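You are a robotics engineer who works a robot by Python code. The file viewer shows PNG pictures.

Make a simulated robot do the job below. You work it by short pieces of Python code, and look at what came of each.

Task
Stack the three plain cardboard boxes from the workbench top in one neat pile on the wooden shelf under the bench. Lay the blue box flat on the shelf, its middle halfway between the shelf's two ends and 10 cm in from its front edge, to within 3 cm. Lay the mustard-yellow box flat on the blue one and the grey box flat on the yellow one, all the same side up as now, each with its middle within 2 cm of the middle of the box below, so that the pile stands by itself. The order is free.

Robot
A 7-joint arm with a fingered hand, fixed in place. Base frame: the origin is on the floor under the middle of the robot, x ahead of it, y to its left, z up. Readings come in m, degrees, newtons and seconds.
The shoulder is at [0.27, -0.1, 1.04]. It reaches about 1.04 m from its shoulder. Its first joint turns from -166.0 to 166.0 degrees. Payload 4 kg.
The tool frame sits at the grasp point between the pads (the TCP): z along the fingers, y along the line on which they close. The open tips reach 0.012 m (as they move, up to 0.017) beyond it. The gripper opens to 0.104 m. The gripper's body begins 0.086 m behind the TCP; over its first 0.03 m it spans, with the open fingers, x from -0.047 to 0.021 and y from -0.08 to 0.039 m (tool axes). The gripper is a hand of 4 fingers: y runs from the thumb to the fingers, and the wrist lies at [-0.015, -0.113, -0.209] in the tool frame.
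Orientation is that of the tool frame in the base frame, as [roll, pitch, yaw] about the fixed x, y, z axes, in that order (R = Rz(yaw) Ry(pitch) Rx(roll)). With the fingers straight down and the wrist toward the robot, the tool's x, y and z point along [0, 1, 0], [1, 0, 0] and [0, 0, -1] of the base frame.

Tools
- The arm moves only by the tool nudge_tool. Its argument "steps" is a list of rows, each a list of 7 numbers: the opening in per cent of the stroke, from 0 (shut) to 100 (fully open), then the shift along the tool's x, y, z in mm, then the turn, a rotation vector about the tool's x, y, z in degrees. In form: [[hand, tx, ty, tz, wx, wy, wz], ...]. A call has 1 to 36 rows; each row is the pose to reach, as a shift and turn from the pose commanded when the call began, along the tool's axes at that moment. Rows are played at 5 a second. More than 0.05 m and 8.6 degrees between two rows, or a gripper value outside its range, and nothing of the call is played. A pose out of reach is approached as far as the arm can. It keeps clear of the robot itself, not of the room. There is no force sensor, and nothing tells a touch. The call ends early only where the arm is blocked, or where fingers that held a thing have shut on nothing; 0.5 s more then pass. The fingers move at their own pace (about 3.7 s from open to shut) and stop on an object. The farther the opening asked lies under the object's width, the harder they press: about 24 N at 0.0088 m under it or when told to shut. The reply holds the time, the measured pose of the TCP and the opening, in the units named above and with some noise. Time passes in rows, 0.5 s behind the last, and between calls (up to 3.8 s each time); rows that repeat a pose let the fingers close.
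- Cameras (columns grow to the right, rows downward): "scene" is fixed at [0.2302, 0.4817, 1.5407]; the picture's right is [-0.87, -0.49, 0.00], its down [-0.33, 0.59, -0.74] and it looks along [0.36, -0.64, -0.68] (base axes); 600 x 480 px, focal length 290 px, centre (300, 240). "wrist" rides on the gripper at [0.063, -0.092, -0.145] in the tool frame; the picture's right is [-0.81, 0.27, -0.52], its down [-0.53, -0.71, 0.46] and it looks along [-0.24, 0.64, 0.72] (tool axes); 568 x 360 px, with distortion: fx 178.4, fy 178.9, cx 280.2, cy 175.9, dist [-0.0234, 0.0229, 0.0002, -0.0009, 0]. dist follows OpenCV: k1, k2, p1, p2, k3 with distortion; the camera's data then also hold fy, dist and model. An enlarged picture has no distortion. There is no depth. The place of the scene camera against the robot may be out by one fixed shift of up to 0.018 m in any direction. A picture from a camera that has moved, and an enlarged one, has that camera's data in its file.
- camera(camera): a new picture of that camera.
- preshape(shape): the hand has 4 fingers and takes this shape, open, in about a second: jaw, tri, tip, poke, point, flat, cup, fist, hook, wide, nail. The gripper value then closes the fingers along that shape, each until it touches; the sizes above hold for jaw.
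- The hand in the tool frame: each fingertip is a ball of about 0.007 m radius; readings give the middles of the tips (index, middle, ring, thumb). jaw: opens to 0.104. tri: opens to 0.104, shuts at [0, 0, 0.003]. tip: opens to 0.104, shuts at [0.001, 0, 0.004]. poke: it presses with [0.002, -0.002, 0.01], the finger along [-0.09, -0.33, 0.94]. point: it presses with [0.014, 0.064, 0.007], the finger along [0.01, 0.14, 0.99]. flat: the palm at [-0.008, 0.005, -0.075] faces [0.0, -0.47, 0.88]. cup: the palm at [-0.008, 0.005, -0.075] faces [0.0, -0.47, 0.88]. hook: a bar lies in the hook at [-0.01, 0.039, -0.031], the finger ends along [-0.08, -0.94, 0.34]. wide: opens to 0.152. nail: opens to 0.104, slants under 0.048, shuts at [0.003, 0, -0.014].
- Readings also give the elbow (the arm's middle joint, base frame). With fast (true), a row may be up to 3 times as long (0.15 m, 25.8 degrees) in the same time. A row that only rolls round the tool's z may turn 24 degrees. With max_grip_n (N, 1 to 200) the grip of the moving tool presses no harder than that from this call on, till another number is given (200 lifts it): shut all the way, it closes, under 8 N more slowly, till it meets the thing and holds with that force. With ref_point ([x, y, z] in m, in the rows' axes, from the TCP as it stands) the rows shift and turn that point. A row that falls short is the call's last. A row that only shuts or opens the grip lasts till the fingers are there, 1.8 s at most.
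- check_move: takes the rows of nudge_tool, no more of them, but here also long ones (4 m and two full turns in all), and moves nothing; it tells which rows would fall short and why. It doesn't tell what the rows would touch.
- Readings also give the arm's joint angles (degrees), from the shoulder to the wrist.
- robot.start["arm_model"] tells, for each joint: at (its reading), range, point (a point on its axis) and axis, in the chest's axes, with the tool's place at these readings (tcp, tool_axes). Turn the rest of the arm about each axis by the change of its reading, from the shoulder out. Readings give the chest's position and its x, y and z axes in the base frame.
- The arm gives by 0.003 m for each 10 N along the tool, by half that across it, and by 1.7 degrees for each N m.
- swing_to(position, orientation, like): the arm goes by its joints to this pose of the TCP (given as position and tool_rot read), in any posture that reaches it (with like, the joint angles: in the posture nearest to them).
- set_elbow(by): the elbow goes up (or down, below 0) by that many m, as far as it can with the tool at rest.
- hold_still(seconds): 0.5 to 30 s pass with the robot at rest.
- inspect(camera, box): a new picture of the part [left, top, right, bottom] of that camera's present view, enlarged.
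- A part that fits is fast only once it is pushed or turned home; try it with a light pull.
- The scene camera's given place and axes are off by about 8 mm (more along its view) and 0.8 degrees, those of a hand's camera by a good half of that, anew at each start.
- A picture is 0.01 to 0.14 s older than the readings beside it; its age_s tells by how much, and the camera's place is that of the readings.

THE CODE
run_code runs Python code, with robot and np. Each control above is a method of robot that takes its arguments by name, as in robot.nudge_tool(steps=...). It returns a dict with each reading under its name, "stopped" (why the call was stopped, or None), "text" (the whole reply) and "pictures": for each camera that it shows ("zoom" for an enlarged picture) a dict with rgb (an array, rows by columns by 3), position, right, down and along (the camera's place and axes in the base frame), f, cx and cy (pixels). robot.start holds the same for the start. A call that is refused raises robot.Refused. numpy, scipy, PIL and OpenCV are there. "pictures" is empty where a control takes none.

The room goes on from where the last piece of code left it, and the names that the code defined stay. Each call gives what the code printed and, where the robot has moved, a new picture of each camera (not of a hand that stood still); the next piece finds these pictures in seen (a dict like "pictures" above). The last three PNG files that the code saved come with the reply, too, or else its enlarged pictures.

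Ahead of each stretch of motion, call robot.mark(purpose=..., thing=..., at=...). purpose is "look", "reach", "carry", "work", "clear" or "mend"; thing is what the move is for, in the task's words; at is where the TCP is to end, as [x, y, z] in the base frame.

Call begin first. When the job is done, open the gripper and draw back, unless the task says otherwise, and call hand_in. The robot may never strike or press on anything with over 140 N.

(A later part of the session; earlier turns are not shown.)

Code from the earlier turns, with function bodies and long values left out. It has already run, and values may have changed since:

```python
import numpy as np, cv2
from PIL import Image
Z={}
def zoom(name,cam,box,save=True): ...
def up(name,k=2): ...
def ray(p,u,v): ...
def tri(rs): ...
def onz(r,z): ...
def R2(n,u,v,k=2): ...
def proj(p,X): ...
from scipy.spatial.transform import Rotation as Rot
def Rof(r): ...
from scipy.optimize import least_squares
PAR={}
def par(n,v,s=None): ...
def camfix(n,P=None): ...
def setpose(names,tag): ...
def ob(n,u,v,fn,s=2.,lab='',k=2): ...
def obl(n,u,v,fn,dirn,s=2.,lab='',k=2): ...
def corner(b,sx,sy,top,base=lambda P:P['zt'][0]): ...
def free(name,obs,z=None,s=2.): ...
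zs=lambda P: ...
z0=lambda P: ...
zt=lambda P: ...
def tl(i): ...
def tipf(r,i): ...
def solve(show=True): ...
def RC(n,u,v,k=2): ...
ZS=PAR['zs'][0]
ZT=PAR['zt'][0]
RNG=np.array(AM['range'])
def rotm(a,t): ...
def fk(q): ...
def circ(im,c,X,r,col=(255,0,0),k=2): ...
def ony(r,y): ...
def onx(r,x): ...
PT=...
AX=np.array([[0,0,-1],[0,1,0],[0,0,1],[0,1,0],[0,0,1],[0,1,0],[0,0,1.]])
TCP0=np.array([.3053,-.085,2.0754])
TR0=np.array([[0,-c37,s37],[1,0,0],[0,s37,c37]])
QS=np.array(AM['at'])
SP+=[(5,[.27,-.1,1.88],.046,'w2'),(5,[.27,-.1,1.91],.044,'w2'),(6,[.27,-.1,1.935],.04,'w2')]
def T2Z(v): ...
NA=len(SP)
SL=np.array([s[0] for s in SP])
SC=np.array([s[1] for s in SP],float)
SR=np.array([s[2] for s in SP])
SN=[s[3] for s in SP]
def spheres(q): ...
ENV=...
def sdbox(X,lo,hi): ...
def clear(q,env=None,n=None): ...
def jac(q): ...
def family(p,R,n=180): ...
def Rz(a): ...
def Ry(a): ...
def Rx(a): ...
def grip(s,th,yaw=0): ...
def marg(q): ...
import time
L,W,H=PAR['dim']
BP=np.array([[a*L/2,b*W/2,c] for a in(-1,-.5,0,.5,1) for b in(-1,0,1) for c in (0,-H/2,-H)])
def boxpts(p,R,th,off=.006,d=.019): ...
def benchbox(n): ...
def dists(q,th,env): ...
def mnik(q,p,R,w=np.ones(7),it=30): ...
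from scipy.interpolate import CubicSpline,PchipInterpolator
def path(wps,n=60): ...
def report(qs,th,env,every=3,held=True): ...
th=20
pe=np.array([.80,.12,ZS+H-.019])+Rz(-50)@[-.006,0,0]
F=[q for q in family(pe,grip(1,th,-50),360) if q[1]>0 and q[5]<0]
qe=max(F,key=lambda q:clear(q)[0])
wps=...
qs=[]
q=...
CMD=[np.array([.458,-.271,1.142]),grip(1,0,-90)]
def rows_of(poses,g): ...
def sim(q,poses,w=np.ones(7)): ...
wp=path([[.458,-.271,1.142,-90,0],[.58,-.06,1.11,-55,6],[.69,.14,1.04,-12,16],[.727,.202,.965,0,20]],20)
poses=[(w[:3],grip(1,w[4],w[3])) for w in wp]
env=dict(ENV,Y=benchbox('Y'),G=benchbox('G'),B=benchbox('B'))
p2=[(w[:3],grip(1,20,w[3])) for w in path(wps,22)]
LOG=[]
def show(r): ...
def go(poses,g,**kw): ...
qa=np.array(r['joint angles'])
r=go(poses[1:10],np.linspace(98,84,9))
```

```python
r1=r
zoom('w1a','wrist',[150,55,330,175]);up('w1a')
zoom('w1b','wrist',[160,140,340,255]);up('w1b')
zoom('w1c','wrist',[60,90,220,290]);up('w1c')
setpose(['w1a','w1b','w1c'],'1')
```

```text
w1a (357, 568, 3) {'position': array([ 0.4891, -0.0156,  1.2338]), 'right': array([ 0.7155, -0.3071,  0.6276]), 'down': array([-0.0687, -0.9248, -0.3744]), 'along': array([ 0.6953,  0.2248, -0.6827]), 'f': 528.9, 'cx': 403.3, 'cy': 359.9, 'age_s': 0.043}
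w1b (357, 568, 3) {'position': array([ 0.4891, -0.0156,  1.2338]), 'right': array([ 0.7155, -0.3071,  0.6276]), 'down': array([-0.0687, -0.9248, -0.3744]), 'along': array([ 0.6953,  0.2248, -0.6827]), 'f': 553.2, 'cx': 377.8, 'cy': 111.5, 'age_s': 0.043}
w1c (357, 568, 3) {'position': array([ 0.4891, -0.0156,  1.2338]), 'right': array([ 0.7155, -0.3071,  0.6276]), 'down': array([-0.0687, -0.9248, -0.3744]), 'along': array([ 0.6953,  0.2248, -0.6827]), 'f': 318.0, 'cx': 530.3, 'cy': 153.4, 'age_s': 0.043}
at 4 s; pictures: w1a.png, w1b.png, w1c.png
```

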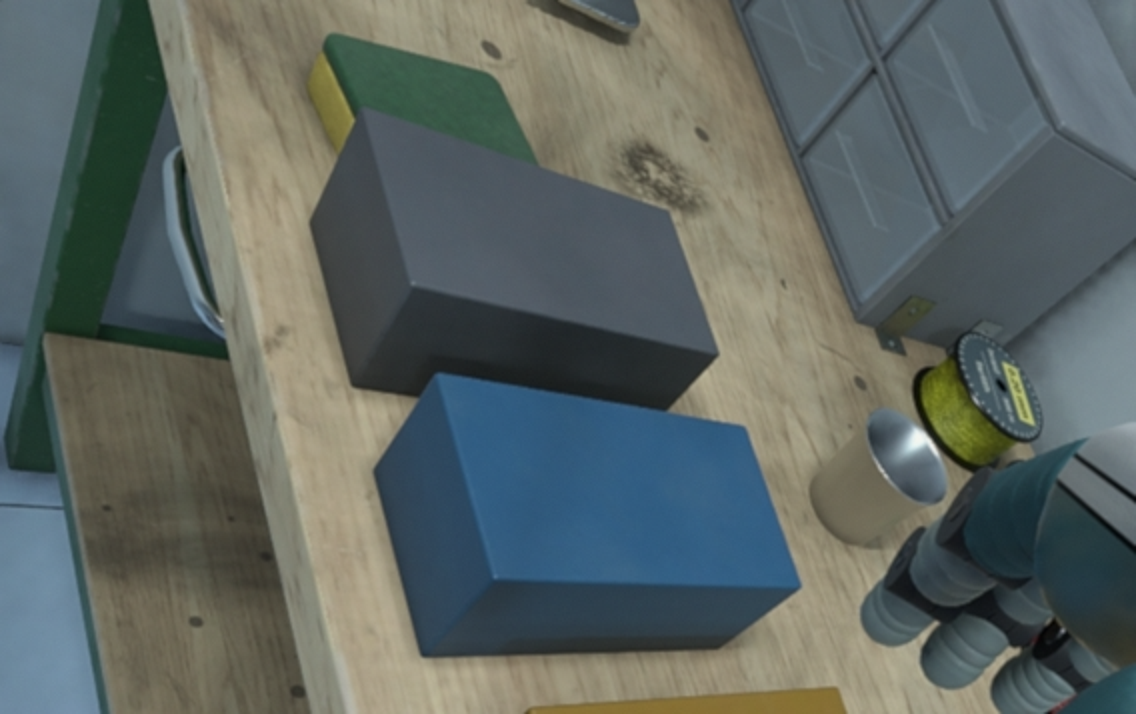

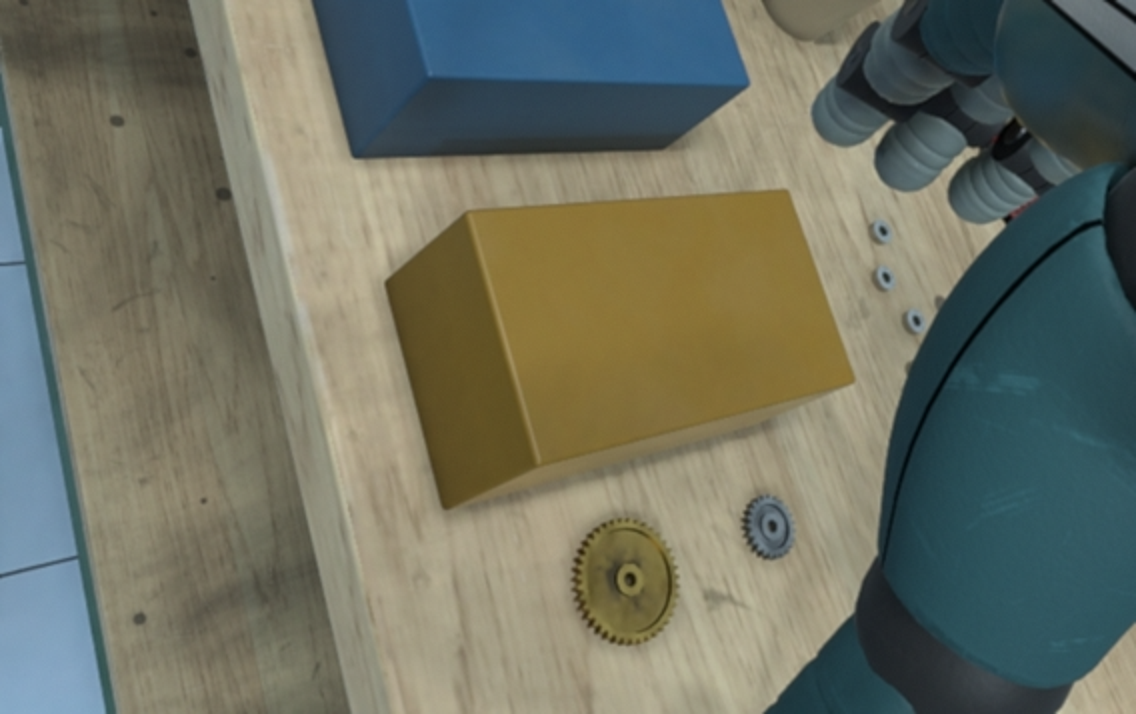

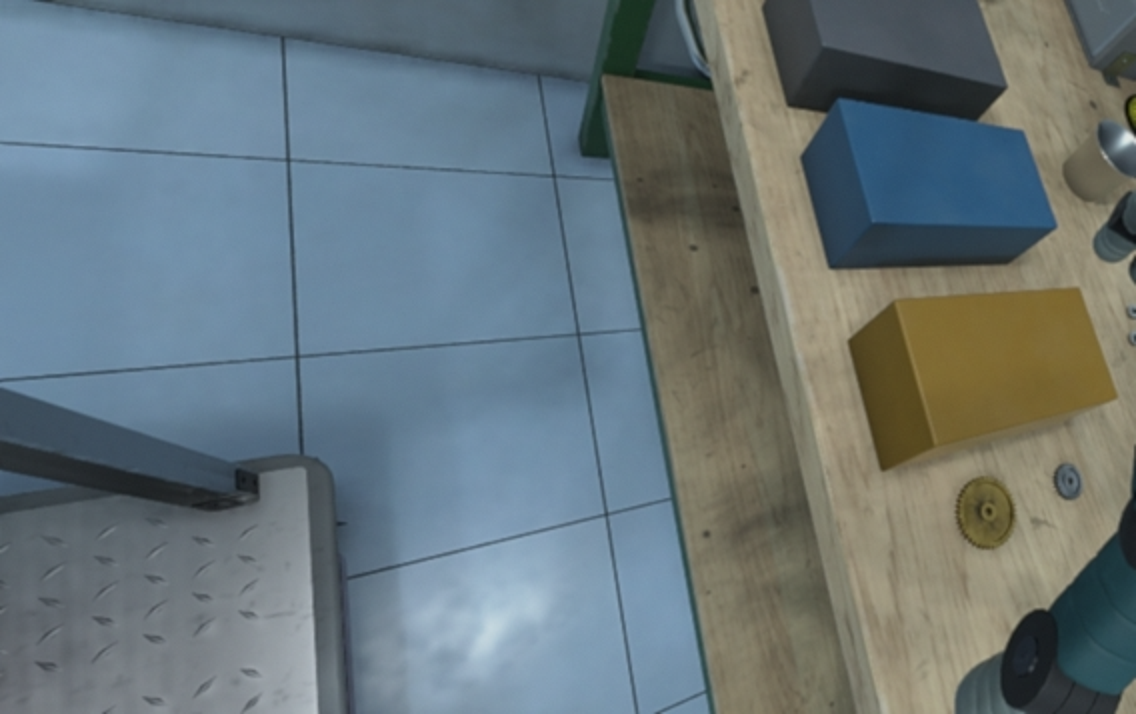

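```python
zoom('s1h','scene',[215,140,315,220]);up('s1h')
zoom('s1a','scene',[270,0,600,240],False)
im=np.array(Image.fromarray(Z['s1a']['rgb']).resize((1200,960),Image.BICUBIC));c=camfix('s1a')
for X,rr in zip(spheres(r1['joint angles'])[:NA],SR): circ(im,c,X,rr)
Image.fromarray(im).save('o.png')
for i in range(4): print(proj(camfix('s1h'),tipf(r1,i)(0))*2)
```

```text
s1h (480, 600, 3) {'position': array([0.2302, 0.4817, 1.5407]), 'right': array([-0.8734, -0.4869,  0.    ]), 'down': array([-0.3297,  0.5914, -0.7359]), 'along': array([ 0.3583, -0.6427, -0.6771]), 'f': 1740.0, 'cx': 510.0, 'cy': 600.0, 'age_s': 0.027}
s1a (480, 600, 3) {'position': array([0.2302, 0.4817, 1.5407]), 'right': array([-0.8734, -0.4869,  0.    ]), 'down': array([-0.3297,  0.5914, -0.7359]), 'along': array([ 0.3583, -0.6427, -0.6771]), 'f': 527.3, 'cx': 54.5, 'cy': 436.4, 'age_s': 0.027}
[213.801  832.2247]
[196.333 780.484]
[176.6017 722.9625]
[867.8988 702.1724]
at 4 s; pictures: s1h.png, o.png
```

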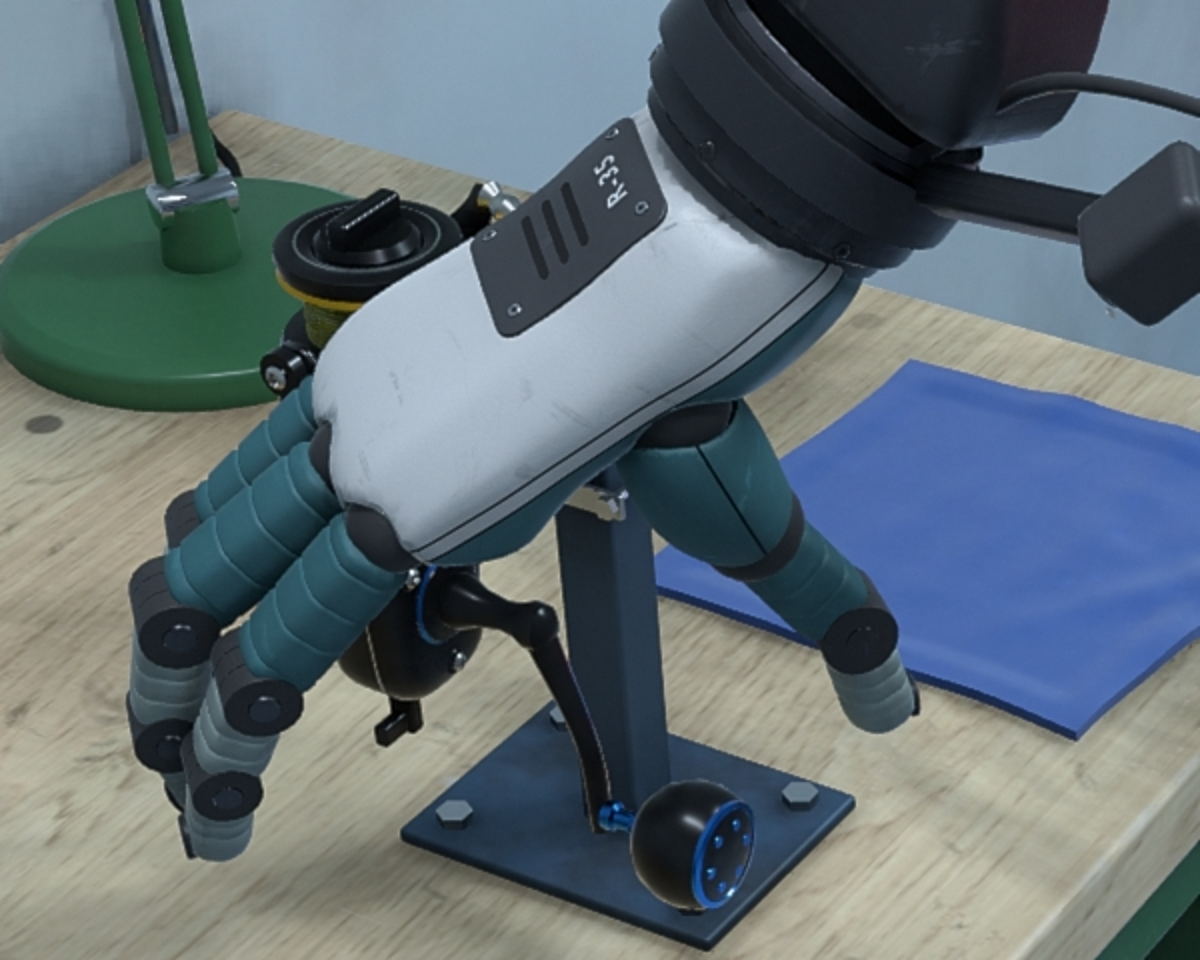

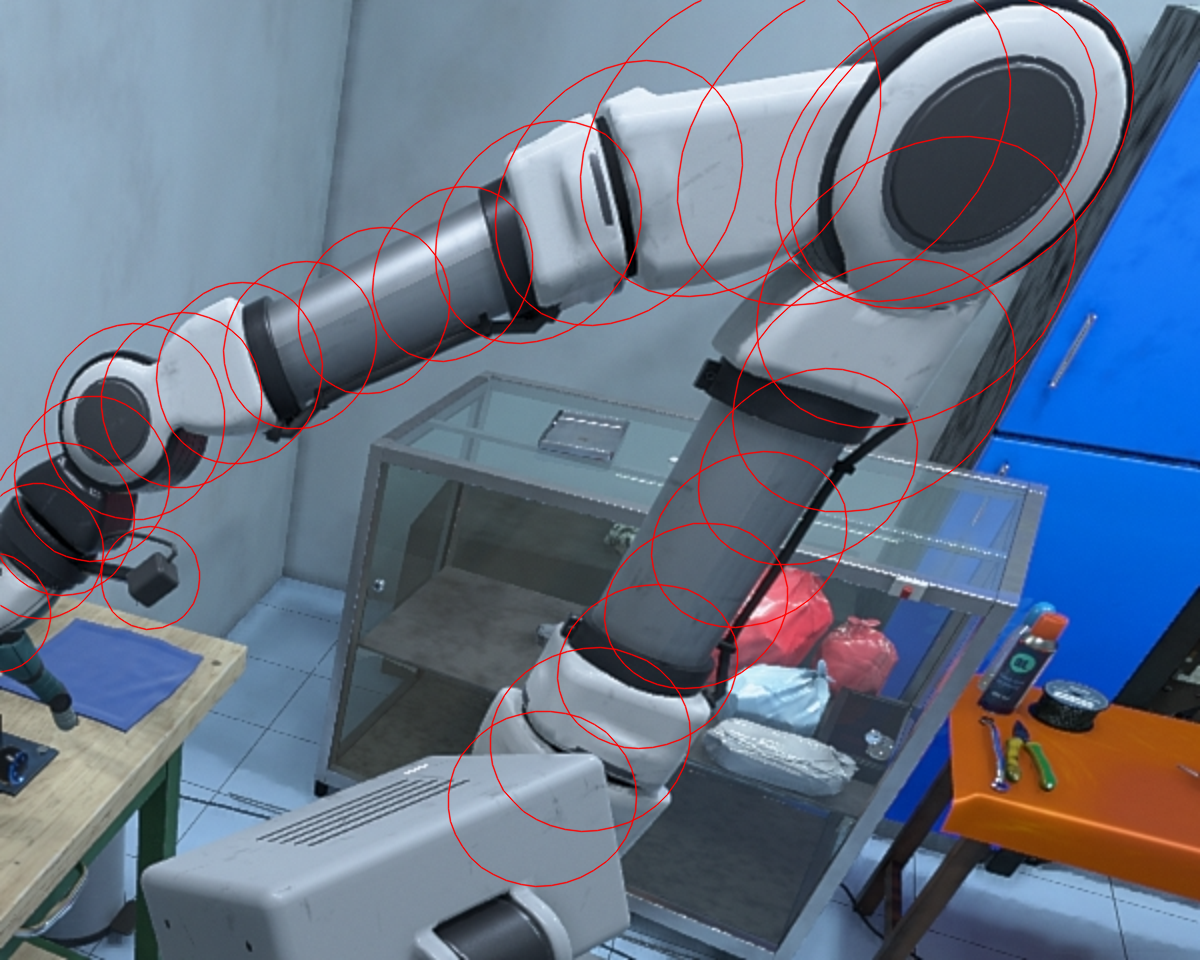

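```python
def obox(n,b,lst,base=zt,s=2.):
    for (sx,sy,t,u,v) in lst: ob(n,u,v,corner(b,sx,sy,t,base),lab=f'{b}{sx}{sy}{t}',s=s)
obox('w1a','B',[(-1,1,1,437,373),(-1,-1,1,495,580),(1,-1,1,802,587),(1,1,1,745,425),(-1,1,0,374,470),(-1,-1,0,422,657),(1,-1,0,720,648)])
obox('w1a','G',[(-1,1,1,362,107),(-1,-1,1,412,287),(1,-1,1,719,355),(1,1,1,668,210),(-1,1,0,310,222),(-1,-1,0,353,387)])
obox('w1b','Y',[(-1,1,1,468,211),(-1,-1,1,539,466),(1,-1,1,856,381),(1,1,1,789,189),(-1,1,0,385,283),(-1,-1,0,445,510)])
def more(name,n,u,v,z=None,s=2.):
    ob(n,u,v,(lambda P:P[name]) if z is None else (lambda P:np.r_[P[name],z(P)]),lab=name,s=s)
more('k6','w1b',117,121,zs);more('k5','w1b',223,194,zs);more('k4','w1b',139,619,zs);more('k7','w1a',266,555,zs)
more('bear2','w1b',916,321);more('bear3','w1b',885,278)
ob('w1c',606,515,tl(2),lab='t2');ob('w1c',578,334,tl(3),lab='t3');ob('w1c',554,176,tl(4),lab='t4')
free('shl',[('w1a',45,334)],zs,3)
free('gear',[('w1b',629,579),('wy',800,650)]);free('gear2',[('w1b',771,526),('wy',935,538)])
ob('s1h',219,831,tipf(r1,0),s=6,lab='idx');ob('s1h',877,698,tipf(r1,3),s=6,lab='thumb')
sd=solve()
def summary():
    global ZS,ZT,L,W,H
    for n in ['s_p','s_r','w_p','w_r','dim','zt','zs','Y','B','G','shc','shl','dr1','dr2']+[k for k in PAR if k[:2]=='e_']: print(n,PAR[n],sd[n])
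    ZS=PAR['zs'][0];ZT=PAR['zt'][0];L,W,H=PAR['dim']
    print('target',(PAR['shc']+PAR['shl'])/2+[.1,0])
summary()
```

```text
cost 17.871664104458034 114
s_p [0.0009 0.0076 0.0138] [0.0029 0.0015 0.0026]
s_r [ 0.0069  0.004  -0.004 ] [0.0014 0.0032 0.0026]
w_p [-0.0047  0.0004 -0.0016] [0.0011 0.0011 0.0015]
w_r [0.0064 0.0132 0.0075] [0.0029 0.0026 0.0031]
dim [0.1583 0.0889 0.068 ] [0.0005 0.0003 0.0003]
zt [0.8513] [0.0014]
zs [0.2471] [0.0021]
Y [ 0.7591  0.0603 -0.0009] [0.0016 0.0017 0.0041]
B [ 0.7594  0.2005 -0.0016] [0.0019 0.0018 0.0042]
G [ 0.7597  0.3306 -0.0024] [0.0023 0.002  0.0042]
shc [ 0.7042 -0.5348] [0.003 0.003]
shl [0.7067 0.7729] [0.0047 0.0048]
dr1 [0.7031 0.1084 0.691 ] [0.0018 0.0017 0.002 ]
dr2 [0.7034 0.1315 0.691 ] [0.0018 0.0017 0.0019]
e_0 [-0.0001 -0.0003  0.0001  0.0002 -0.0009  0.0004] [0.0007 0.0008 0.0007 0.0016 0.0018 0.0017]
e_1 [-0.0003  0.0003 -0.0002  0.     -0.0002 -0.0008] [0.0008 0.0008 0.0007 0.0017 0.0017 0.0017]
target [0.8054 0.119 ]
at 4 s; pictures: none, as the robot has not moved
```

```python
KK=[np.array([[0,-a[2],a[1]],[a[2],0,-a[0]],[-a[1],a[0],0]]) for a in AX];KK2=[k@k for k in KK]
def bfk(Q):
    n=len(Q);R=np.tile(np.eye(3),(n,1,1));t=np.zeros((n,3));Rs=[];ts=[];P=[];A=[];Qr=np.radians(Q)
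    for i in range(7):
        P.append(R@PT[i]+t);A.append(R@AX[i])
        r=np.eye(3)+np.sin(Qr[:,i])[:,None,None]*KK[i]+(1-np.cos(Qr[:,i]))[:,None,None]*KK2[i]
        R=R@r;t=P[-1]-R@PT[i];Rs.append(R);ts.append(t)
    return R@TCP0+t,R@TR0,np.stack(P,1),np.stack(A,1),np.stack(Rs,1),np.stack(ts,1)
def bstep(Q,pt,Rt):
    def JJ(Q):
        p,R,P,A,_,_=bfk(Q);return p,R,np.concatenate([np.cross(A,p[:,None]-P),A],2).transpose(0,2,1)
    sol=lambda J,e:np.degrees((J.transpose(0,2,1)@np.linalg.solve(J@J.transpose(0,2,1)+1e-6*np.eye(6),e[...,None]))[...,0])
    p,R,J=JJ(Q);E=Rt@R.transpose(0,2,1)
    e=np.c_[pt-p,.5*np.c_[E[:,2,1]-E[:,1,2],E[:,0,2]-E[:,2,0],E[:,1,0]-E[:,0,1]]]
    return Q+sol(JJ(Q+.5*sol(J,e))[2],e)
G0=grip(1,0)
def Rw(w):  # w: ...,[x,y,z,yaw,theta,(roll)]
    w=np.asarray(w);s=w.shape[:-1];w=w.reshape(-1,w.shape[-1])
    return (Rot.from_euler('ZY',np.c_[w[:,3],-w[:,4]],degrees=True).as_matrix()@G0).reshape(*s,3,3)
def bsim(Q,Wp):
    Rt=Rw(Wp);out=[Q]
    for i in range(1,Wp.shape[1]): Q=bstep(Q,Wp[:,i,:3],Rt[:,i]);out.append(Q)
    return np.stack(out,1)
def bdist(Q,env,held=None):
    s=Q.shape[:-1];p,R,P,A,Rs,ts=bfk(Q.reshape(-1,7))
    X=np.einsum('nkij,kj->nki',Rs[:,SL],SC)+ts[:,SL];r=SR
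    if held is not None:
        th,off,d=held;bp=(BP+[off,0,d])@grip(1,th)
        X=np.concatenate([X,p[:,None]+np.einsum('nij,kj->nki',R,bp)],1);r=np.r_[SR,np.zeros(len(BP))]
    D=[]
    for e in env.values():
        D.append(sdbox(X if len(e)==2 else (X-e[2])@Rz(e[3]),e[0],e[1])-r)
    D=np.stack(D,1)
    return D[:,:,:NA].min(2).reshape(*s,-1),D[:,:,NA:].min(2).reshape(*s,-1)
from scipy.interpolate import BSpline
def basis(m,n):
    t=np.r_[[0]*3,np.linspace(0,1,m-2),[1]*3];return BSpline(t,np.eye(m),3)(np.linspace(0,1,n))
SCL=np.array([1,1,1,400,400.])
def nullmove(q,ds):
    Q=np.tile(q,(len(ds),1)).astype(float);p,R=bfk(Q)[:2]
    for k in range(6):
        pp,RR,P,A,_,_=bfk(Q);J=np.concatenate([np.cross(A,pp[:,None]-P),A],2).transpose(0,2,1)
        nv=np.linalg.svd(J)[2][:,-1];nv*=np.sign(nv[:,:1]);Q=Q+nv*np.array(ds)[:,None]/6;Q=bstep(bstep(Q,p,R),p,R)
    return Q
def optimise(q0,head,mid,tail,env,held=None,want={},freecols=(0,1,2,3),swivel=False,qgoal=None,n=70,wl=1.,nfev=40,wq=.01,skip=(0,0)):
    head,mid,tail=[np.array(a,float) for a in (head,mid,tail)];m=len(head)+len(mid)+len(tail);Bs=basis(m,n);fc=list(freecols)
    wa=np.array([want.get(k,.05) for k in env])
    def build(X):
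        M=np.tile(mid,(len(X),1,1));M[:,:,fc]=X[:,1:].reshape(len(X),len(mid),-1)*SCL[fc]
        C=np.concatenate([np.tile(head,(len(X),1,1)),M,np.tile(tail,(len(X),1,1))],1);Wp=Bs@C
        Q=nullmove(q0,X[:,0]*100) if swivel else np.tile(np.array(q0,float),(len(X),1))
        return C,Wp,bsim(Q,Wp)
    mask=np.ones(n);mask[:skip[0]]=0;mask[n-skip[1]:]=0
    def res(X):
        C,Wp,Q=build(X);Da,Dh=bdist(Q,env,held);N=len(X)
        r=[8*np.maximum(wa-Da,0),5*np.maximum(np.minimum(wa,.04)-Dh,0)*mask[:,None],
           .02*np.maximum(np.array([10,3,10,6,10,10,10])-np.minimum(Q-RNG[:,0],RNG[:,1]-Q),0),
           wl*np.diff(Wp/SCL,axis=1)*3,wl*np.diff(Wp/SCL,2,axis=1)*12,np.radians(np.diff(Q,axis=1))*.5,X[:,:1]*.01]
        if qgoal is not None: r.append((Q[:,-1]-qgoal)*wq)
        return np.concatenate([a.reshape(N,-1) for a in r],1)
    def J(x):
        Rr=res(np.vstack([x,x+1e-5*np.eye(len(x))]));return ((Rr[1:]-Rr[0])/1e-5).T
    so=least_squares(lambda x:res(x[None])[0],np.r_[0,(mid[:,fc]/SCL[fc]).ravel()],J,max_nfev=nfev,x_scale=.02)
    C,Wp,Q=build(so.x[None]);print('cost',round(so.cost,4),'length',np.linalg.norm(np.diff(Wp[0,:,:3],axis=0),axis=1).sum().round(3))
    return C[0],Wp[0],Q[0]
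def rep(Wp,Q,env,held=None,every=4):
    Da,Dh=bdist(Q,env,held);ks=list(env);E=bfk(Q)[2][:,3]
    for i in range(len(Q)):
        if i%every==0 or i==len(Q)-1: print(i,Wp[i,:3].round(3),Wp[i,3:].round(0),Q[i].round(0),E[i].round(2),'arm %.3f %s | hand %.3f %s'%(Da[i].min(),ks[Da[i].argmin()],Dh[i].min(),ks[Dh[i].argmin()]))
    print('min arm',{k:round(float(v),3) for k,v in zip(ks,Da.min(0)) if v<.06},'hand',{k:round(float(v),3) for k,v in zip(ks,Dh.min(0)) if v<.06})
ENV['top']=([.644,-.63,.806],[1.25,.87,.8513]);ENV['drawer']=([.702,-.58,.687],[1.2,.82,.81]);ENV['col']=([.1,-.26,.2],[.34,.26,.82])
ENV['reel']=([.73,-.27,.85],[.84,-.125,1.125]);ENV['knob']=([.67,-.2,.91],[.76,-.15,1.02])
TGT=np.array([.803,.119]);YAW=-45;OFF=.006;DEP=.019
th=20
gB=np.array([PAR['B'][0]-OFF,PAR['B'][1]+.0005,ZT+H-DEP,0,th])
ax=Rz(YAW)@[1,0,0]
pB=np.array([*(np.r_[TGT,ZS+H-DEP]-OFF*ax),YAW,th])
def add(w,d): w=np.array(w,float);w[:len(d)]+=d;return w
def bestq(w,env=None):
    F=[q for q in family(w[:3],Rw(w),720) if q[1]>0 and q[5]<0];D=bdist(np.array(F),env or ENV)[0].min(1);return F[int(D.argmax())]
qe=bestq(pB);print(qe)
envB=dict(ENV,Y=benchbox('Y'),G=benchbox('G'))
t0=time.time()
C,Wp,Q=optimise(qe,[pB,add(pB,[0,0,.012]),add(pB,[0,0,.035])],
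  [[.66,.2,.40,-45,th],[.58,.27,.56,-45,th],[.53,.32,.72,-45,th],[.52,.33,.87,-40,th],[.55,.3,1.0,-20,th],[.66,.22,1.0,-3,th]],
  [add(gB,[0,0,.05]),add(gB,[0,0,.015]),gB],envB,(th,OFF,DEP),dict(Y=.03,G=.03),swivel=True,skip=(14,14))
print(time.time()-t0);rep(Wp[::-1],Q[::-1],envB,(th,OFF,DEP),3)
```

```text
[-51.6953 115.5856 -33.0005  69.669    4.9058 -36.4429  18.2071]
cost 4.0524 length 1.868
8.422458171844482
0 [0.753 0.201 0.9  ] [ 0. 20.] [ 17.  38.  52. 120. -24.   2. -53.] [ 0.55 -0.15  1.36] arm 0.066 Y | hand -0.000 top
3 [0.752 0.201 0.919] [-0. 20.] [ 19.  37.  54. 120. -24.   4. -53.] [ 0.54 -0.16  1.36] arm 0.078 G | hand 0.018 G
6 [0.745 0.203 0.938] [-1. 20.] [ 20.  35.  57. 120. -22.   6. -52.] [ 0.53 -0.16  1.38] arm 0.091 G | hand 0.020 G
9 [0.726 0.209 0.958] [-2. 20.] [ 20.  31.  59. 122. -20.   6. -49.] [ 0.5  -0.15  1.39] arm 0.104 G | hand 0.030 G
12 [0.695 0.222 0.976] [-4. 20.] [ 19.  25.  60. 125. -17.   5. -46.] [ 0.47 -0.13  1.42] arm 0.115 G | hand 0.022 G
15 [0.66  0.246 0.993] [-4. 20.] [ 16.  20.  61. 127. -14.   4. -42.] [ 0.44 -0.11  1.43] arm 0.132 G | hand 0.025 G
18 [0.625 0.287 1.008] [-1. 20.] [  9.  18.  60. 126. -13.   6. -40.] [ 0.42 -0.09  1.44] arm 0.122 head | hand 0.039 G
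21 [0.589 0.356 1.017] [ 8. 20.] [ -3.  20.  56. 120. -15.   9. -39.] [ 0.44 -0.06  1.43] arm 0.109 head | hand 0.049 G
24 [0.549 0.464 1.019] [24. 20.] [-17.  32.  56. 106. -21.  18. -44.] [0.49 0.   1.39] arm 0.117 head | hand 0.104 G
27 [0.506 0.578 1.004] [39. 20.] [-30.  46.  56.  87. -26.  28. -52.] [0.53 0.09 1.32] arm 0.087 head | hand 0.113 top
30 [0.475 0.601 0.956] [27. 20.] [-45.  43.  38.  91. -27.  16. -33.] [0.47 0.14 1.33] arm 0.040 head | hand 0.092 top
33 [0.468 0.45  0.862] [-33.  20.] [-118.   45.  -50.  116.    9.    3.   14.] [0.15 0.2  1.32] arm -0.050 head | hand 0.080 top
36 [0.489 0.2   0.739] [-110.   20.] [-119.   70.  -58.  128.   36.   32.   53.] [0.1  0.27 1.17] arm 0.017 mast | hand 0.070 plat
39 [0.537 0.005 0.617] [-149.   20.] [-86.  81. -43. 130.  56.  24.  53.] [0.33 0.32 1.08] arm -0.035 mast | hand 0.095 drawer
42 [ 0.603 -0.047  0.519] [-126.   20.] [-63.  86. -26. 123.  51. -13.  37.] [0.48 0.27 1.03] arm 0.066 top | hand 0.112 drawer
45 [ 0.664 -0.006  0.455] [-80.  20.] [-60.  96. -25. 117.  22. -45.  31.] [0.5  0.25 0.96] arm 0.065 top | hand 0.150 drawer
48 [0.696 0.062 0.431] [-51.  20.] [-62. 101. -30. 110.   7. -56.  24.] [0.48 0.25 0.93] arm 0.056 plat | hand 0.134 shelf
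51 [0.705 0.121 0.432] [-48.  20.] [-66.  99. -30. 106.   7. -50.  23.] [0.46 0.27 0.94] arm 0.052 plat | hand 0.135 shelf
54 [0.714 0.156 0.428] [-53.  20.] [-67.  97. -29. 101.  11. -41.  23.] [0.45 0.28 0.95] arm 0.052 plat | hand 0.131 shelf
57 [0.739 0.158 0.401] [-52.  20.] [-64. 101. -30.  94.  11. -38.  22.] [0.46 0.26 0.93] arm 0.045 plat | hand 0.104 shelf
60 [0.769 0.143 0.363] [-49.  20.] [-59. 106. -32.  86.   7. -39.  22.] [0.49 0.23 0.89] arm 0.043 top | hand 0.066 shelf
63 [0.79  0.129 0.331] [-46.  20.] [-55. 111. -33.  78.   4. -38.  21.] [0.51 0.2  0.86] arm 0.035 top | hand 0.034 shelf
66 [0.798 0.124 0.311] [-45.  20.] [-53. 114. -34.  73.   4. -38.  21.] [0.51 0.19 0.84] arm 0.036 top | hand 0.014 shelf
69 [0.799 0.123 0.296] [-45.  20.] [-53. 116. -34.  70.   5. -36.  20.] [0.51 0.18 0.82] arm 0.033 plat | hand -0.001 shelf
min arm {'top': 0.034, 'drawer': 0.056, 'plat': 0.026, 'mast': -0.071, 'head': -0.06} hand {'top': -0.0, 'drawer': 0.041, 'shelf': -0.001, 'plat': 0.049, 'Y': 0.028, 'G': 0.014}
at 4 s; pictures: none, as the robot has not moved
```

```python
ENV['head']=([-.088,-.036,1.222],[.088,.04,1.315],np.array([.275,.185,0]),61)
envB=dict(ENV,Y=benchbox('Y'),G=benchbox('G'))
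RES=[]
for yy,ya in [(.14,-90),(.2,-70),(.1,-120)]:
    C,Wp,Q=optimise(qe,[pB,add(pB,[0,0,.012]),add(pB,[0,0,.035])],
      [[.69,.12,.40,-50,th],[.61,yy-.08,.54,ya+10,th],[.57,yy-.06,.70,ya,th],[.53,yy,.86,ya,th],[.55,yy+.05,1.0,ya+20,th],[.68,.2,1.02,-15,th]],
      [add(gB,[0,0,.06]),add(gB,[0,0,.015]),gB],envB,(th,OFF,DEP),dict(Y=.03,G=.03),swivel=True,skip=(12,12),nfev=60)
    RES.append((C,Wp,Q));rep(Wp[::-1],Q[::-1],envB,(th,OFF,DEP),4)
```

```text
cost 1.6629 length 1.799
0 [0.753 0.201 0.9  ] [ 0. 20.] [ 16.  38.  51. 120.  -7.   2. -70.] [ 0.55 -0.15  1.36] arm 0.066 Y | hand -0.000 top
4 [0.751 0.202 0.927] [-1. 20.] [ 17.  35.  53. 120.  -5.   4. -69.] [ 0.53 -0.15  1.37] arm 0.083 G | hand 0.017 G
8 [0.732 0.21  0.948] [-8. 20.] [ 12.  27.  48. 123.   0.   1. -63.] [ 0.49 -0.12  1.4 ] arm 0.093 G | hand 0.021 G
12 [0.687 0.234 0.963] [-22.  20.] [-21.  16.  19. 128.  17.  -4. -55.] [ 0.41 -0.03  1.44] arm 0.095 G | hand 0.008 G
16 [0.623 0.294 1.031] [-28.  20.] [-106.   15.  -61.  124.   28.    9.  -44.] [0.27 0.03 1.44] arm 0.058 head | hand 0.063 G
20 [0.553 0.382 1.157] [-24.  20.] [-133.   21.  -84.  106.   20.   31.  -29.] [0.19 0.04 1.43] arm 0.041 head | hand 0.179 head
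24 [0.493 0.425 1.185] [-43.  20.] [-136.   39.  -92.   95.   22.   49.   -5.] [0.11 0.11 1.37] arm 0.042 head | hand 0.166 head
28 [0.463 0.367 1.032] [-93.  20.] [-132.   65.  -94.  101.   28.   68.   33.] [0.04 0.21 1.22] arm 0.045 mast | hand 0.132 plat
32 [0.5   0.211 0.788] [-119.   20.] [-124.   80.  -76.  124.   48.   54.   43.] [0.07 0.27 1.1 ] arm 0.027 mast | hand 0.050 plat
36 [0.586 0.02  0.559] [-103.   20.] [-68.  79. -21. 131.  45. -29.  29.] [0.44 0.29 1.09] arm 0.052 mast | hand 0.090 drawer
40 [ 0.631 -0.069  0.433] [-89.  20.] [-53. 100. -22. 118.  26. -48.  32.] [0.53 0.22 0.93] arm 0.041 top | hand 0.139 shelf
44 [ 0.61  -0.034  0.419] [-94.  20.] [-58.  99. -19. 116.  36. -42.  30.] [0.5  0.24 0.93] arm 0.069 top | hand 0.130 shelf
48 [ 0.592 -0.004  0.426] [-93.  20.] [-63.  98. -17. 116.  40. -40.  28.] [0.47 0.26 0.95] arm 0.059 plat | hand 0.143 shelf
52 [ 0.614 -0.009  0.41 ] [-80.  20.] [-61. 102. -20. 115.  29. -49.  28.] [0.48 0.25 0.92] arm 0.050 plat | hand 0.117 shelf
56 [0.676 0.018 0.38 ] [-64.  20.] [-60. 106. -26. 105.  18. -51.  25.] [0.49 0.23 0.89] arm 0.049 plat | hand 0.083 shelf
60 [0.749 0.078 0.347] [-52.  20.] [-57. 109. -31.  90.   9. -45.  22.] [0.5  0.21 0.87] arm 0.045 top | hand 0.050 shelf
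64 [0.79  0.115 0.321] [-46.  20.] [-54. 112. -33.  77.   4. -39.  20.] [0.51 0.19 0.85] arm 0.033 top | hand 0.024 shelf
68 [0.799 0.123 0.301] [-45.  20.] [-52. 115. -34.  71.   5. -37.  20.] [0.51 0.18 0.83] arm 0.037 plat | hand 0.004 shelf
69 [0.799 0.123 0.296] [-45.  20.] [-52. 116. -34.  70.   5. -36.  19.] [0.51 0.18 0.82] arm 0.035 plat | hand -0.001 shelf
min arm {'top': 0.033, 'drawer': 0.059, 'plat': 0.021, 'mast': -0.011, 'head': 0.02} hand {'top': -0.0, 'drawer': 0.041, 'shelf': -0.001, 'plat': 0.028, 'Y': 0.028, 'G': 0.004}
cost 1.7289 length 1.765
0 [0.753 0.201 0.9  ] [ 0. 20.] [  14.   37.   48.  120.   41.    2. -117.] [ 0.54 -0.14  1.36] arm 0.066 Y | hand -0.000 top
4 [0.751 0.205 0.928] [-1. 20.] [  12.   32.   46.  120.   43.    6. -115.] [ 0.52 -0.13  1.39] arm 0.082 G | hand 0.014 G
8 [0.731 0.235 0.957] [-6. 20.] [   4.   25.   41.  120.   46.    5. -107.] [ 0.48 -0.09  1.41] arm 0.090 G | hand 0.003 G
12 [0.685 0.301 0.984] [-15.  20.] [-36.  17.   8. 120.  51.   3. -89.] [0.4  0.   1.43] arm 0.111 head | hand 0.016 G
16 [0.624 0.364 1.04 ] [-19.  20.] [-92.  17. -43. 115.  34.  13. -54.] [0.29 0.06 1.44] arm 0.046 head | hand 0.072 G
20 [0.559 0.4   1.128] [-13.  20.] [-116.   14.  -62.  108.   18.   25.  -38.] [0.25 0.02 1.45] arm 0.048 head | hand 0.165 G
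24 [0.483 0.445 1.176] [-22.  20.] [-135.   23.  -76.   99.   11.   36.  -14.] [0.18 0.05 1.43] arm 0.049 head | hand 0.175 head
28 [0.416 0.483 1.123] [-55.  20.] [-135.   48.  -83.   88.   17.   57.   20.] [0.07 0.15 1.32] arm 0.036 mast | hand 0.182 head
32 [0.433 0.391 0.951] [-89.  20.] [-134.   64.  -82.  103.   25.   59.   43.] [0.03 0.21 1.22] arm 0.059 mast | hand 0.063 plat
36 [0.54  0.165 0.706] [-105.   20.] [-111.   73.  -55.  130.   48.   20.   36.] [0.15 0.3  1.14] arm -0.013 mast | hand 0.062 top
40 [ 0.634 -0.001  0.525] [-106.   20.] [-64.  84. -26. 123.  40. -24.  33.] [0.47 0.28 1.05] arm 0.068 mast | hand 0.087 drawer
44 [ 0.665 -0.026  0.46 ] [-95.  20.] [-58.  94. -25. 116.  30. -34.  32.] [0.51 0.25 0.98] arm 0.050 top | hand 0.145 drawer
48 [0.666 0.006 0.441] [-85.  20.] [-60.  96. -25. 113.  27. -39.  30.] [0.49 0.25 0.96] arm 0.068 top | hand 0.144 shelf
52 [0.67  0.043 0.423] [-76.  20.] [-63.  98. -25. 110.  26. -40.  27.] [0.47 0.26 0.94] arm 0.059 plat | hand 0.126 shelf
56 [0.705 0.079 0.392] [-65.  20.] [-63. 102. -27. 101.  20. -40.  24.] [0.47 0.25 0.92] arm 0.046 plat | hand 0.095 shelf
60 [0.759 0.107 0.353] [-53.  20.] [-58. 108. -31.  87.  10. -40.  21.] [0.5  0.22 0.88] arm 0.046 top | hand 0.056 shelf
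64 [0.792 0.12  0.322] [-46.  20.] [-54. 112. -33.  76.   5. -39.  20.] [0.51 0.19 0.85] arm 0.032 top | hand 0.025 shelf
68 [0.799 0.123 0.301] [-45.  20.] [-52. 115. -34.  71.   5. -37.  19.] [0.51 0.18 0.83] arm 0.037 plat | hand 0.004 shelf
69 [0.799 0.123 0.296] [-45.  20.] [-52. 116. -34.  70.   5. -36.  19.] [0.51 0.18 0.83] arm 0.035 plat | hand -0.001 shelf
min arm {'top': 0.032, 'drawer': 0.057, 'plat': 0.035, 'mast': -0.066, 'head': 0.029} hand {'top': -0.0, 'drawer': 0.041, 'shelf': -0.001, 'plat': 0.033, 'Y': 0.028, 'G': -0.006}
cost 2.0984 length 1.592
0 [0.753 0.201 0.9  ] [ 0. 20.] [ -32.   28.  -10.  120.   93.   30. -157.] [0.47 0.02 1.4 ] arm 0.066 Y | hand -0.000 top
4 [0.751 0.203 0.929] [-0. 20.] [ -33.   24.  -11.  120.   87.   30. -149.] [0.45 0.01 1.41] arm 0.084 G | hand 0.016 G
8 [0.731 0.219 0.964] [-0. 20.] [ -37.   20.  -11.  120.   80.   28. -140.] [0.42 0.   1.43] arm 0.105 G | hand 0.023 G
12 [0.688 0.256 0.998] [ 1. 20.] [ -43.   15.  -10.  121.   73.   25. -128.] [ 0.38 -0.01  1.44] arm 0.104 head | hand 0.030 G
16 [0.648 0.312 1.013] [ 9. 20.] [ -48.   15.   -8.  118.   67.   26. -122.] [0.37 0.   1.44] arm 0.097 head | hand 0.044 G
20 [0.623 0.378 0.999] [21. 20.] [ -50.   20.   -5.  112.   65.   30. -125.] [0.39 0.04 1.42] arm 0.081 head | hand 0.030 G
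24 [0.571 0.448 0.969] [ 7. 20.] [ -63.   24.   -5.  112.   71.   11. -110.] [0.37 0.08 1.41] arm 0.048 head | hand 0.043 G
28 [0.493 0.482 0.918] [-41.  20.] [-126.   62.  -76.  105.   60.   29.  -23.] [0.08 0.23 1.23] arm 0.038 mast | hand 0.061 top
32 [0.493 0.384 0.804] [-83.  20.] [-128.   85.  -81.  108.   56.   50.   21.] [0.04 0.26 1.07] arm 0.064 mast | hand 0.076 top
36 [0.592 0.167 0.637] [-100.   20.] [-115.   90.  -64.  123.   82.   29.    8.] [0.12 0.3  1.02] arm 0.007 mast | hand 0.048 drawer
40 [0.664 0.024 0.514] [-108.   20.] [-61.  83. -24. 116.  57. -21.  13.] [0.49 0.26 1.05] arm 0.042 top | hand 0.092 drawer
44 [0.655 0.012 0.466] [-115.   20.] [-62.  91. -25. 110.  67. -15.  13.] [0.48 0.27 1.  ] arm 0.059 top | hand 0.141 drawer
48 [0.611 0.003 0.436] [-110.   20.] [-61.  94. -18. 112.  58. -26.  20.] [0.49 0.26 0.98] arm 0.078 top | hand 0.141 shelf
52 [ 0.588 -0.03   0.398] [-92.  20.] [-58. 102. -15. 114.  39. -45.  27.] [0.49 0.24 0.91] arm 0.064 plat | hand 0.123 shelf
56 [ 0.635 -0.006  0.365] [-71.  20.] [-59. 108. -21. 107.  25. -52.  24.] [0.48 0.23 0.88] arm 0.043 plat | hand 0.068 shelf
60 [0.729 0.066 0.34 ] [-55.  20.] [-57. 110. -28.  91.  13. -46.  20.] [0.5  0.21 0.87] arm 0.045 plat | hand 0.043 shelf
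64 [0.787 0.113 0.32 ] [-47.  20.] [-53. 112. -32.  77.   5. -40.  18.] [0.52 0.19 0.85] arm 0.030 top | hand 0.023 shelf
68 [0.799 0.123 0.301] [-45.  20.] [-51. 115. -32.  71.   5. -37.  18.] [0.52 0.18 0.83] arm 0.033 top | hand 0.004 shelf
69 [0.799 0.123 0.296] [-45.  20.] [-51. 115. -33.  70.   5. -36.  17.] [0.52 0.17 0.83] arm 0.035 top | hand -0.001 shelf
min arm {'top': 0.029, 'drawer': 0.045, 'plat': 0.011, 'mast': -0.022, 'head': -0.041, 'col': 0.059} hand {'top': -0.0, 'drawer': 0.041, 'shelf': -0.001, 'Y': 0.028, 'G': 0.014}
at 4 s; pictures: none, as the robot has not moved
```

```python
def opt2(q0,head,mid,qg,env,held=None,want={},fc=(0,1,2,3),swivel=True,n=50,nfev=60,skip=10,wsw=.01,wt=1.):
    head,mid=[np.array(a,float) for a in (head,mid)];Bs=basis(len(head)+len(mid),n);fc=list(fc)
    wa=np.array([want.get(k,.06) for k in env]);m=16;f=np.linspace(0,1,m+1)[1:,None]
    def build(X):
        M=np.tile(mid,(len(X),1,1));M[:,:,fc]=X[:,1:].reshape(len(X),len(mid),-1)*SCL[fc]
        C=np.concatenate([np.tile(head,(len(X),1,1)),M],1);Wp=Bs@C
        Q=bsim(nullmove(q0,X[:,0]*100) if swivel else np.tile(np.array(q0,float),(len(X),1)),Wp)
        return C,Wp,np.concatenate([Q,Q[:,-1:]*(1-f)+qg*f],1)
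    mask=np.ones(n+m);mask[:skip]=0;mask[-2:]=0
    def res(X):
        C,Wp,Q=build(X);Da,Dh=bdist(Q,env,held);N=len(X);p,R=bfk(Q.reshape(-1,7))[:2];p=p.reshape(N,-1,3)
        r=[6*np.maximum(wa-Da,0)[:,:-3],12*np.maximum(np.minimum(wa,.045)-Dh,0)*mask[:,None],
           .02*np.maximum(np.array([10,2,10,8,10,10,10])-np.minimum(Q-RNG[:,0],RNG[:,1]-Q),0),
           np.diff(p,axis=1)*3,np.diff(p,2,axis=1)*6,np.diff(Wp/SCL,2,axis=1)*12,np.diff(Wp[...,3:],axis=1)*.01,np.radians(np.diff(Q,axis=1))*.6,X[:,:1]*wsw]
        if held: r.append(wt*(R@grip(1,held[0])[2])[:,:2])
        return np.concatenate([a.reshape(N,-1) for a in r],1)
    def J(x):
        Rr=res(np.vstack([x,x+1e-5*np.eye(len(x))]));return ((Rr[1:]-Rr[0])/1e-5).T
    so=least_squares(lambda x:res(x[None])[0],np.r_[0,(mid[:,fc]/SCL[fc]).ravel()],J,max_nfev=nfev,x_scale=.02)
    C,Wp,Q=build(so.x[None]);p,R=bfk(Q[0])[:2]
    print('cost',round(so.cost,4),'length',np.linalg.norm(np.diff(p,axis=0),axis=1).sum().round(3))
    if held: print('max tilt',np.degrees(np.arccos((R@grip(1,held[0])[2])[:,2].min())))
    return C[0],Wp[0],Q[0]
def wof(Q):
    p,R=bfk(Q)[:2];e=Rot.from_matrix(R@G0.T).as_euler('ZXY',degrees=True);return np.c_[p,e[:,0],-e[:,2],e[:,1]]
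preB=add(pB,[0,0,.03]);qpre=bestq(preB);print(qpre,mnik(qpre,pB[:3],Rw(pB)),qe)
qg0=mnik([17,38,52,120,-24,2,-53],gB[:3],Rw(gB))
RES=[]
for ya in (-45,-80):
    C,Wp,Q=opt2(qg0,[gB,add(gB,[0,0,.02]),add(gB,[0,0,.06])],[[.69,.2,1.02,-5,th],[.56,.24,1.01,ya*.6,th],[.52,.25,.88,ya,th],[.55,.22,.72,ya,th],[.6,.19,.58,ya,th]],qpre,envB,(th,OFF,DEP),dict(Y=.03,G=.025))
    RES.append((C,Wp,Q));rep(wof(Q),Q,envB,(th,OFF,DEP),4)
```

```text
[-55.147  112.9775 -35.535   76.0805   2.475  -38.7002  24.1061] [-54.0674 117.0468 -35.9844  69.669    4.8141 -36.1982  23.064 ] [-51.6953 115.5856 -33.0005  69.669    4.9058 -36.4429  18.2071]
cost 0.2585 length 1.279
max tilt 0.35228039199045325
0 [0.753 0.201 0.9  ] [ 0. 20. -0.] [ 17.  39.  52. 120. -38.   2. -40.] [ 0.55 -0.15  1.35] arm 0.066 Y | hand -0.000 top
4 [0.752 0.202 0.925] [-0. 20.  0.] [ 20.  38.  57. 120. -37.   6. -39.] [ 0.54 -0.16  1.36] arm 0.082 G | hand 0.018 G
8 [0.74  0.206 0.95 ] [-1. 20. -0.] [ 22.  34.  60. 121. -35.   7. -38.] [ 0.52 -0.16  1.38] arm 0.099 G | hand 0.025 G
12 [0.709 0.218 0.975] [-5. 20. -0.] [ 20.  27.  60. 124. -31.   5. -33.] [ 0.48 -0.14  1.41] arm 0.114 G | hand 0.023 G
16 [0.66  0.24  0.994] [-8. 20.  0.] [ 14.  18.  58. 128. -26.   3. -26.] [ 0.42 -0.1   1.44] arm 0.133 G | hand 0.027 G
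20 [0.603 0.277 0.996] [-6. 20.  0.] [  0.  12.  50. 131. -24.   1. -21.] [ 0.38 -0.07  1.45] arm 0.147 head | hand 0.028 G
24 [0.55  0.326 0.972] [ 3. 20.  0.] [-19.  14.  39. 131. -24.  -3. -22.] [ 0.39 -0.03  1.44] arm 0.108 head | hand 0.043 G
28 [0.512 0.379 0.922] [14. 20.  0.] [-33.  23.  30. 128. -24.  -8. -28.] [0.42 0.02 1.42] arm 0.092 head | hand 0.044 top
32 [0.5   0.42  0.848] [20. 20.  0.] [-43.  34.  22. 124. -23. -15. -34.] [0.46 0.09 1.37] arm 0.093 head | hand 0.049 top
36 [0.507 0.446 0.758] [19. 20.  0.] [-51.  46.  14. 118. -19. -23. -38.] [0.47 0.16 1.3 ] arm 0.058 plat | hand 0.048 hL
40 [0.515 0.454 0.663] [12. 20.  0.] [-56.  59.   9. 113. -11. -31. -40.] [0.48 0.22 1.23] arm 0.060 head | hand 0.064 hL
44 [0.516 0.444 0.571] [ 2. 20.  0.] [-61.  70.   5. 107.   1. -39. -39.] [0.47 0.26 1.15] arm 0.062 head | hand 0.139 drawer
48 [0.523 0.416 0.488] [-12.  20.  -0.] [-64.  81.   4. 101.  15. -44. -36.] [0.46 0.28 1.07] arm 0.059 plat | hand 0.164 col
52 [0.594 0.356 0.427] [-24.  20.  -0.] [-62.  89.  -3.  95.  15. -44. -24.] [0.47 0.27 1.01] arm 0.076 plat | hand 0.130 shelf
56 [0.672 0.283 0.384] [-32.  20.   0.] [-60.  96. -13.  89.  11. -42.  -9.] [0.49 0.26 0.95] arm 0.068 top | hand 0.087 shelf
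60 [0.738 0.209 0.353] [-39.  20.   0.] [-58. 104. -23.  83.   7. -41.   5.] [0.5  0.23 0.9 ] arm 0.043 top | hand 0.056 shelf
64 [0.788 0.139 0.331] [-44.  20.   0.] [-56. 111. -33.  78.   3. -39.  20.] [0.5  0.2  0.86] arm 0.037 top | hand 0.034 shelf
65 [0.799 0.123 0.326] [-45.  20.  -0.] [-55. 113. -36.  76.   2. -39.  24.] [0.5  0.2  0.84] arm 0.036 plat | hand 0.029 shelf
min arm {'top': 0.037, 'drawer': 0.055, 'plat': 0.036, 'head': 0.056} hand {'top': -0.0, 'drawer': 0.041, 'shelf': 0.029, 'hL': 0.044, 'Y': 0.028, 'G': 0.014}
cost 1.4807 length 1.641
max tilt 2.927595430581469
0 [0.753 0.201 0.9  ] [ 0. 20. -0.] [ 17.  39.  52. 120. -26.   2. -51.] [ 0.55 -0.15  1.36] arm 0.066 Y | hand -0.000 top
4 [0.752 0.201 0.924] [-1. 20.  0.] [ 19.  37.  55. 120. -25.   5. -50.] [ 0.54 -0.16  1.37] arm 0.082 G | hand 0.018 G
8 [0.743 0.201 0.941] [-4. 20.  0.] [ 18.  32.  54. 122. -23.   3. -47.] [ 0.51 -0.14  1.39] arm 0.093 G | hand 0.022 G
12 [0.719 0.203 0.945] [-14.  20.   0.] [  5.  23.  40. 127. -15.  -3. -39.] [ 0.46 -0.09  1.42] arm 0.093 G | hand 0.025 G
16 [0.683 0.212 0.951] [-27.  20.   0.] [-30.  15.   8. 131.   7.  -7. -40.] [ 0.39 -0.02  1.44] arm 0.093 G | hand 0.021 G
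20 [0.648 0.241 0.99 ] [-33.  20.   0.] [-85.  13. -43. 130.  33.   0. -51.] [0.31 0.02 1.45] arm 0.074 head | hand 0.025 G
24 [0.619 0.296 1.072] [-29.  20.  -0.] [-120.   16.  -77.  121.   26.   16.  -41.] [0.24 0.03 1.45] arm 0.059 head | hand 0.104 G
28 [0.574 0.361 1.159] [-23.  20.  -0.] [-133.   19.  -86.  108.   22.   31.  -35.] [0.2  0.03 1.44] arm 0.058 head | hand 0.180 head
32 [0.492 0.415 1.202] [-29.  20.  -0.] [-141.   30.  -93.   98.   23.   43.  -21.] [0.13 0.06 1.41] arm 0.059 head | hand 0.156 head
36 [0.406 0.444 1.167] [-45.  20.  -0.] [-144.   47.  -96.   95.   26.   54.    1.] [0.05 0.11 1.33] arm 0.047 mast | hand 0.142 head
40 [0.386 0.433 1.031] [-66.  20.  -0.] [-142.   63.  -92.  101.   32.   57.   20.] [-0.    0.16  1.24] arm 0.076 mast | hand 0.143 plat
44 [0.472 0.376 0.801] [-80.  20.  -0.] [-130.   77.  -74.  111.   47.   41.   26.] [0.03 0.24 1.12] arm 0.063 mast | hand 0.075 plat
48 [0.621 0.291 0.546] [-67.  17.  -1.] [-83.  78. -26. 108.  44. -18.   7.] [0.34 0.32 1.09] arm -0.020 mast | hand 0.071 drawer
52 [0.714 0.236 0.467] [-57.  21.   1.] [-70.  90. -26.  98.  26. -30.  10.] [0.43 0.29 1.  ] arm 0.041 mast | hand 0.137 drawer
56 [0.757 0.207 0.427] [-54.  22.   2.] [-66.  97. -29.  91.  19. -33.  14.] [0.46 0.27 0.95] arm 0.051 drawer | hand 0.127 shelf
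60 [0.786 0.172 0.384] [-50.  22.   2.] [-61. 104. -32.  85.  11. -35.  19.] [0.48 0.24 0.9 ] arm 0.042 top | hand 0.083 shelf
64 [0.798 0.133 0.338] [-46.  20.   0.] [-56. 111. -35.  78.   4. -38.  23.] [0.5  0.21 0.86] arm 0.038 top | hand 0.040 shelf
65 [0.799 0.123 0.326] [-45.  20.  -0.] [-55. 113. -36.  76.   2. -39.  24.] [0.5  0.2  0.84] arm 0.036 plat | hand 0.029 shelf
min arm {'top': 0.038, 'drawer': 0.046, 'plat': 0.036, 'mast': -0.043, 'head': 0.05} hand {'top': -0.0, 'drawer': 0.041, 'shelf': 0.029, 'hL': 0.045, 'plat': 0.06, 'Y': 0.028, 'G': 0.014}
at 4 s; pictures: none, as the robot has not moved
```

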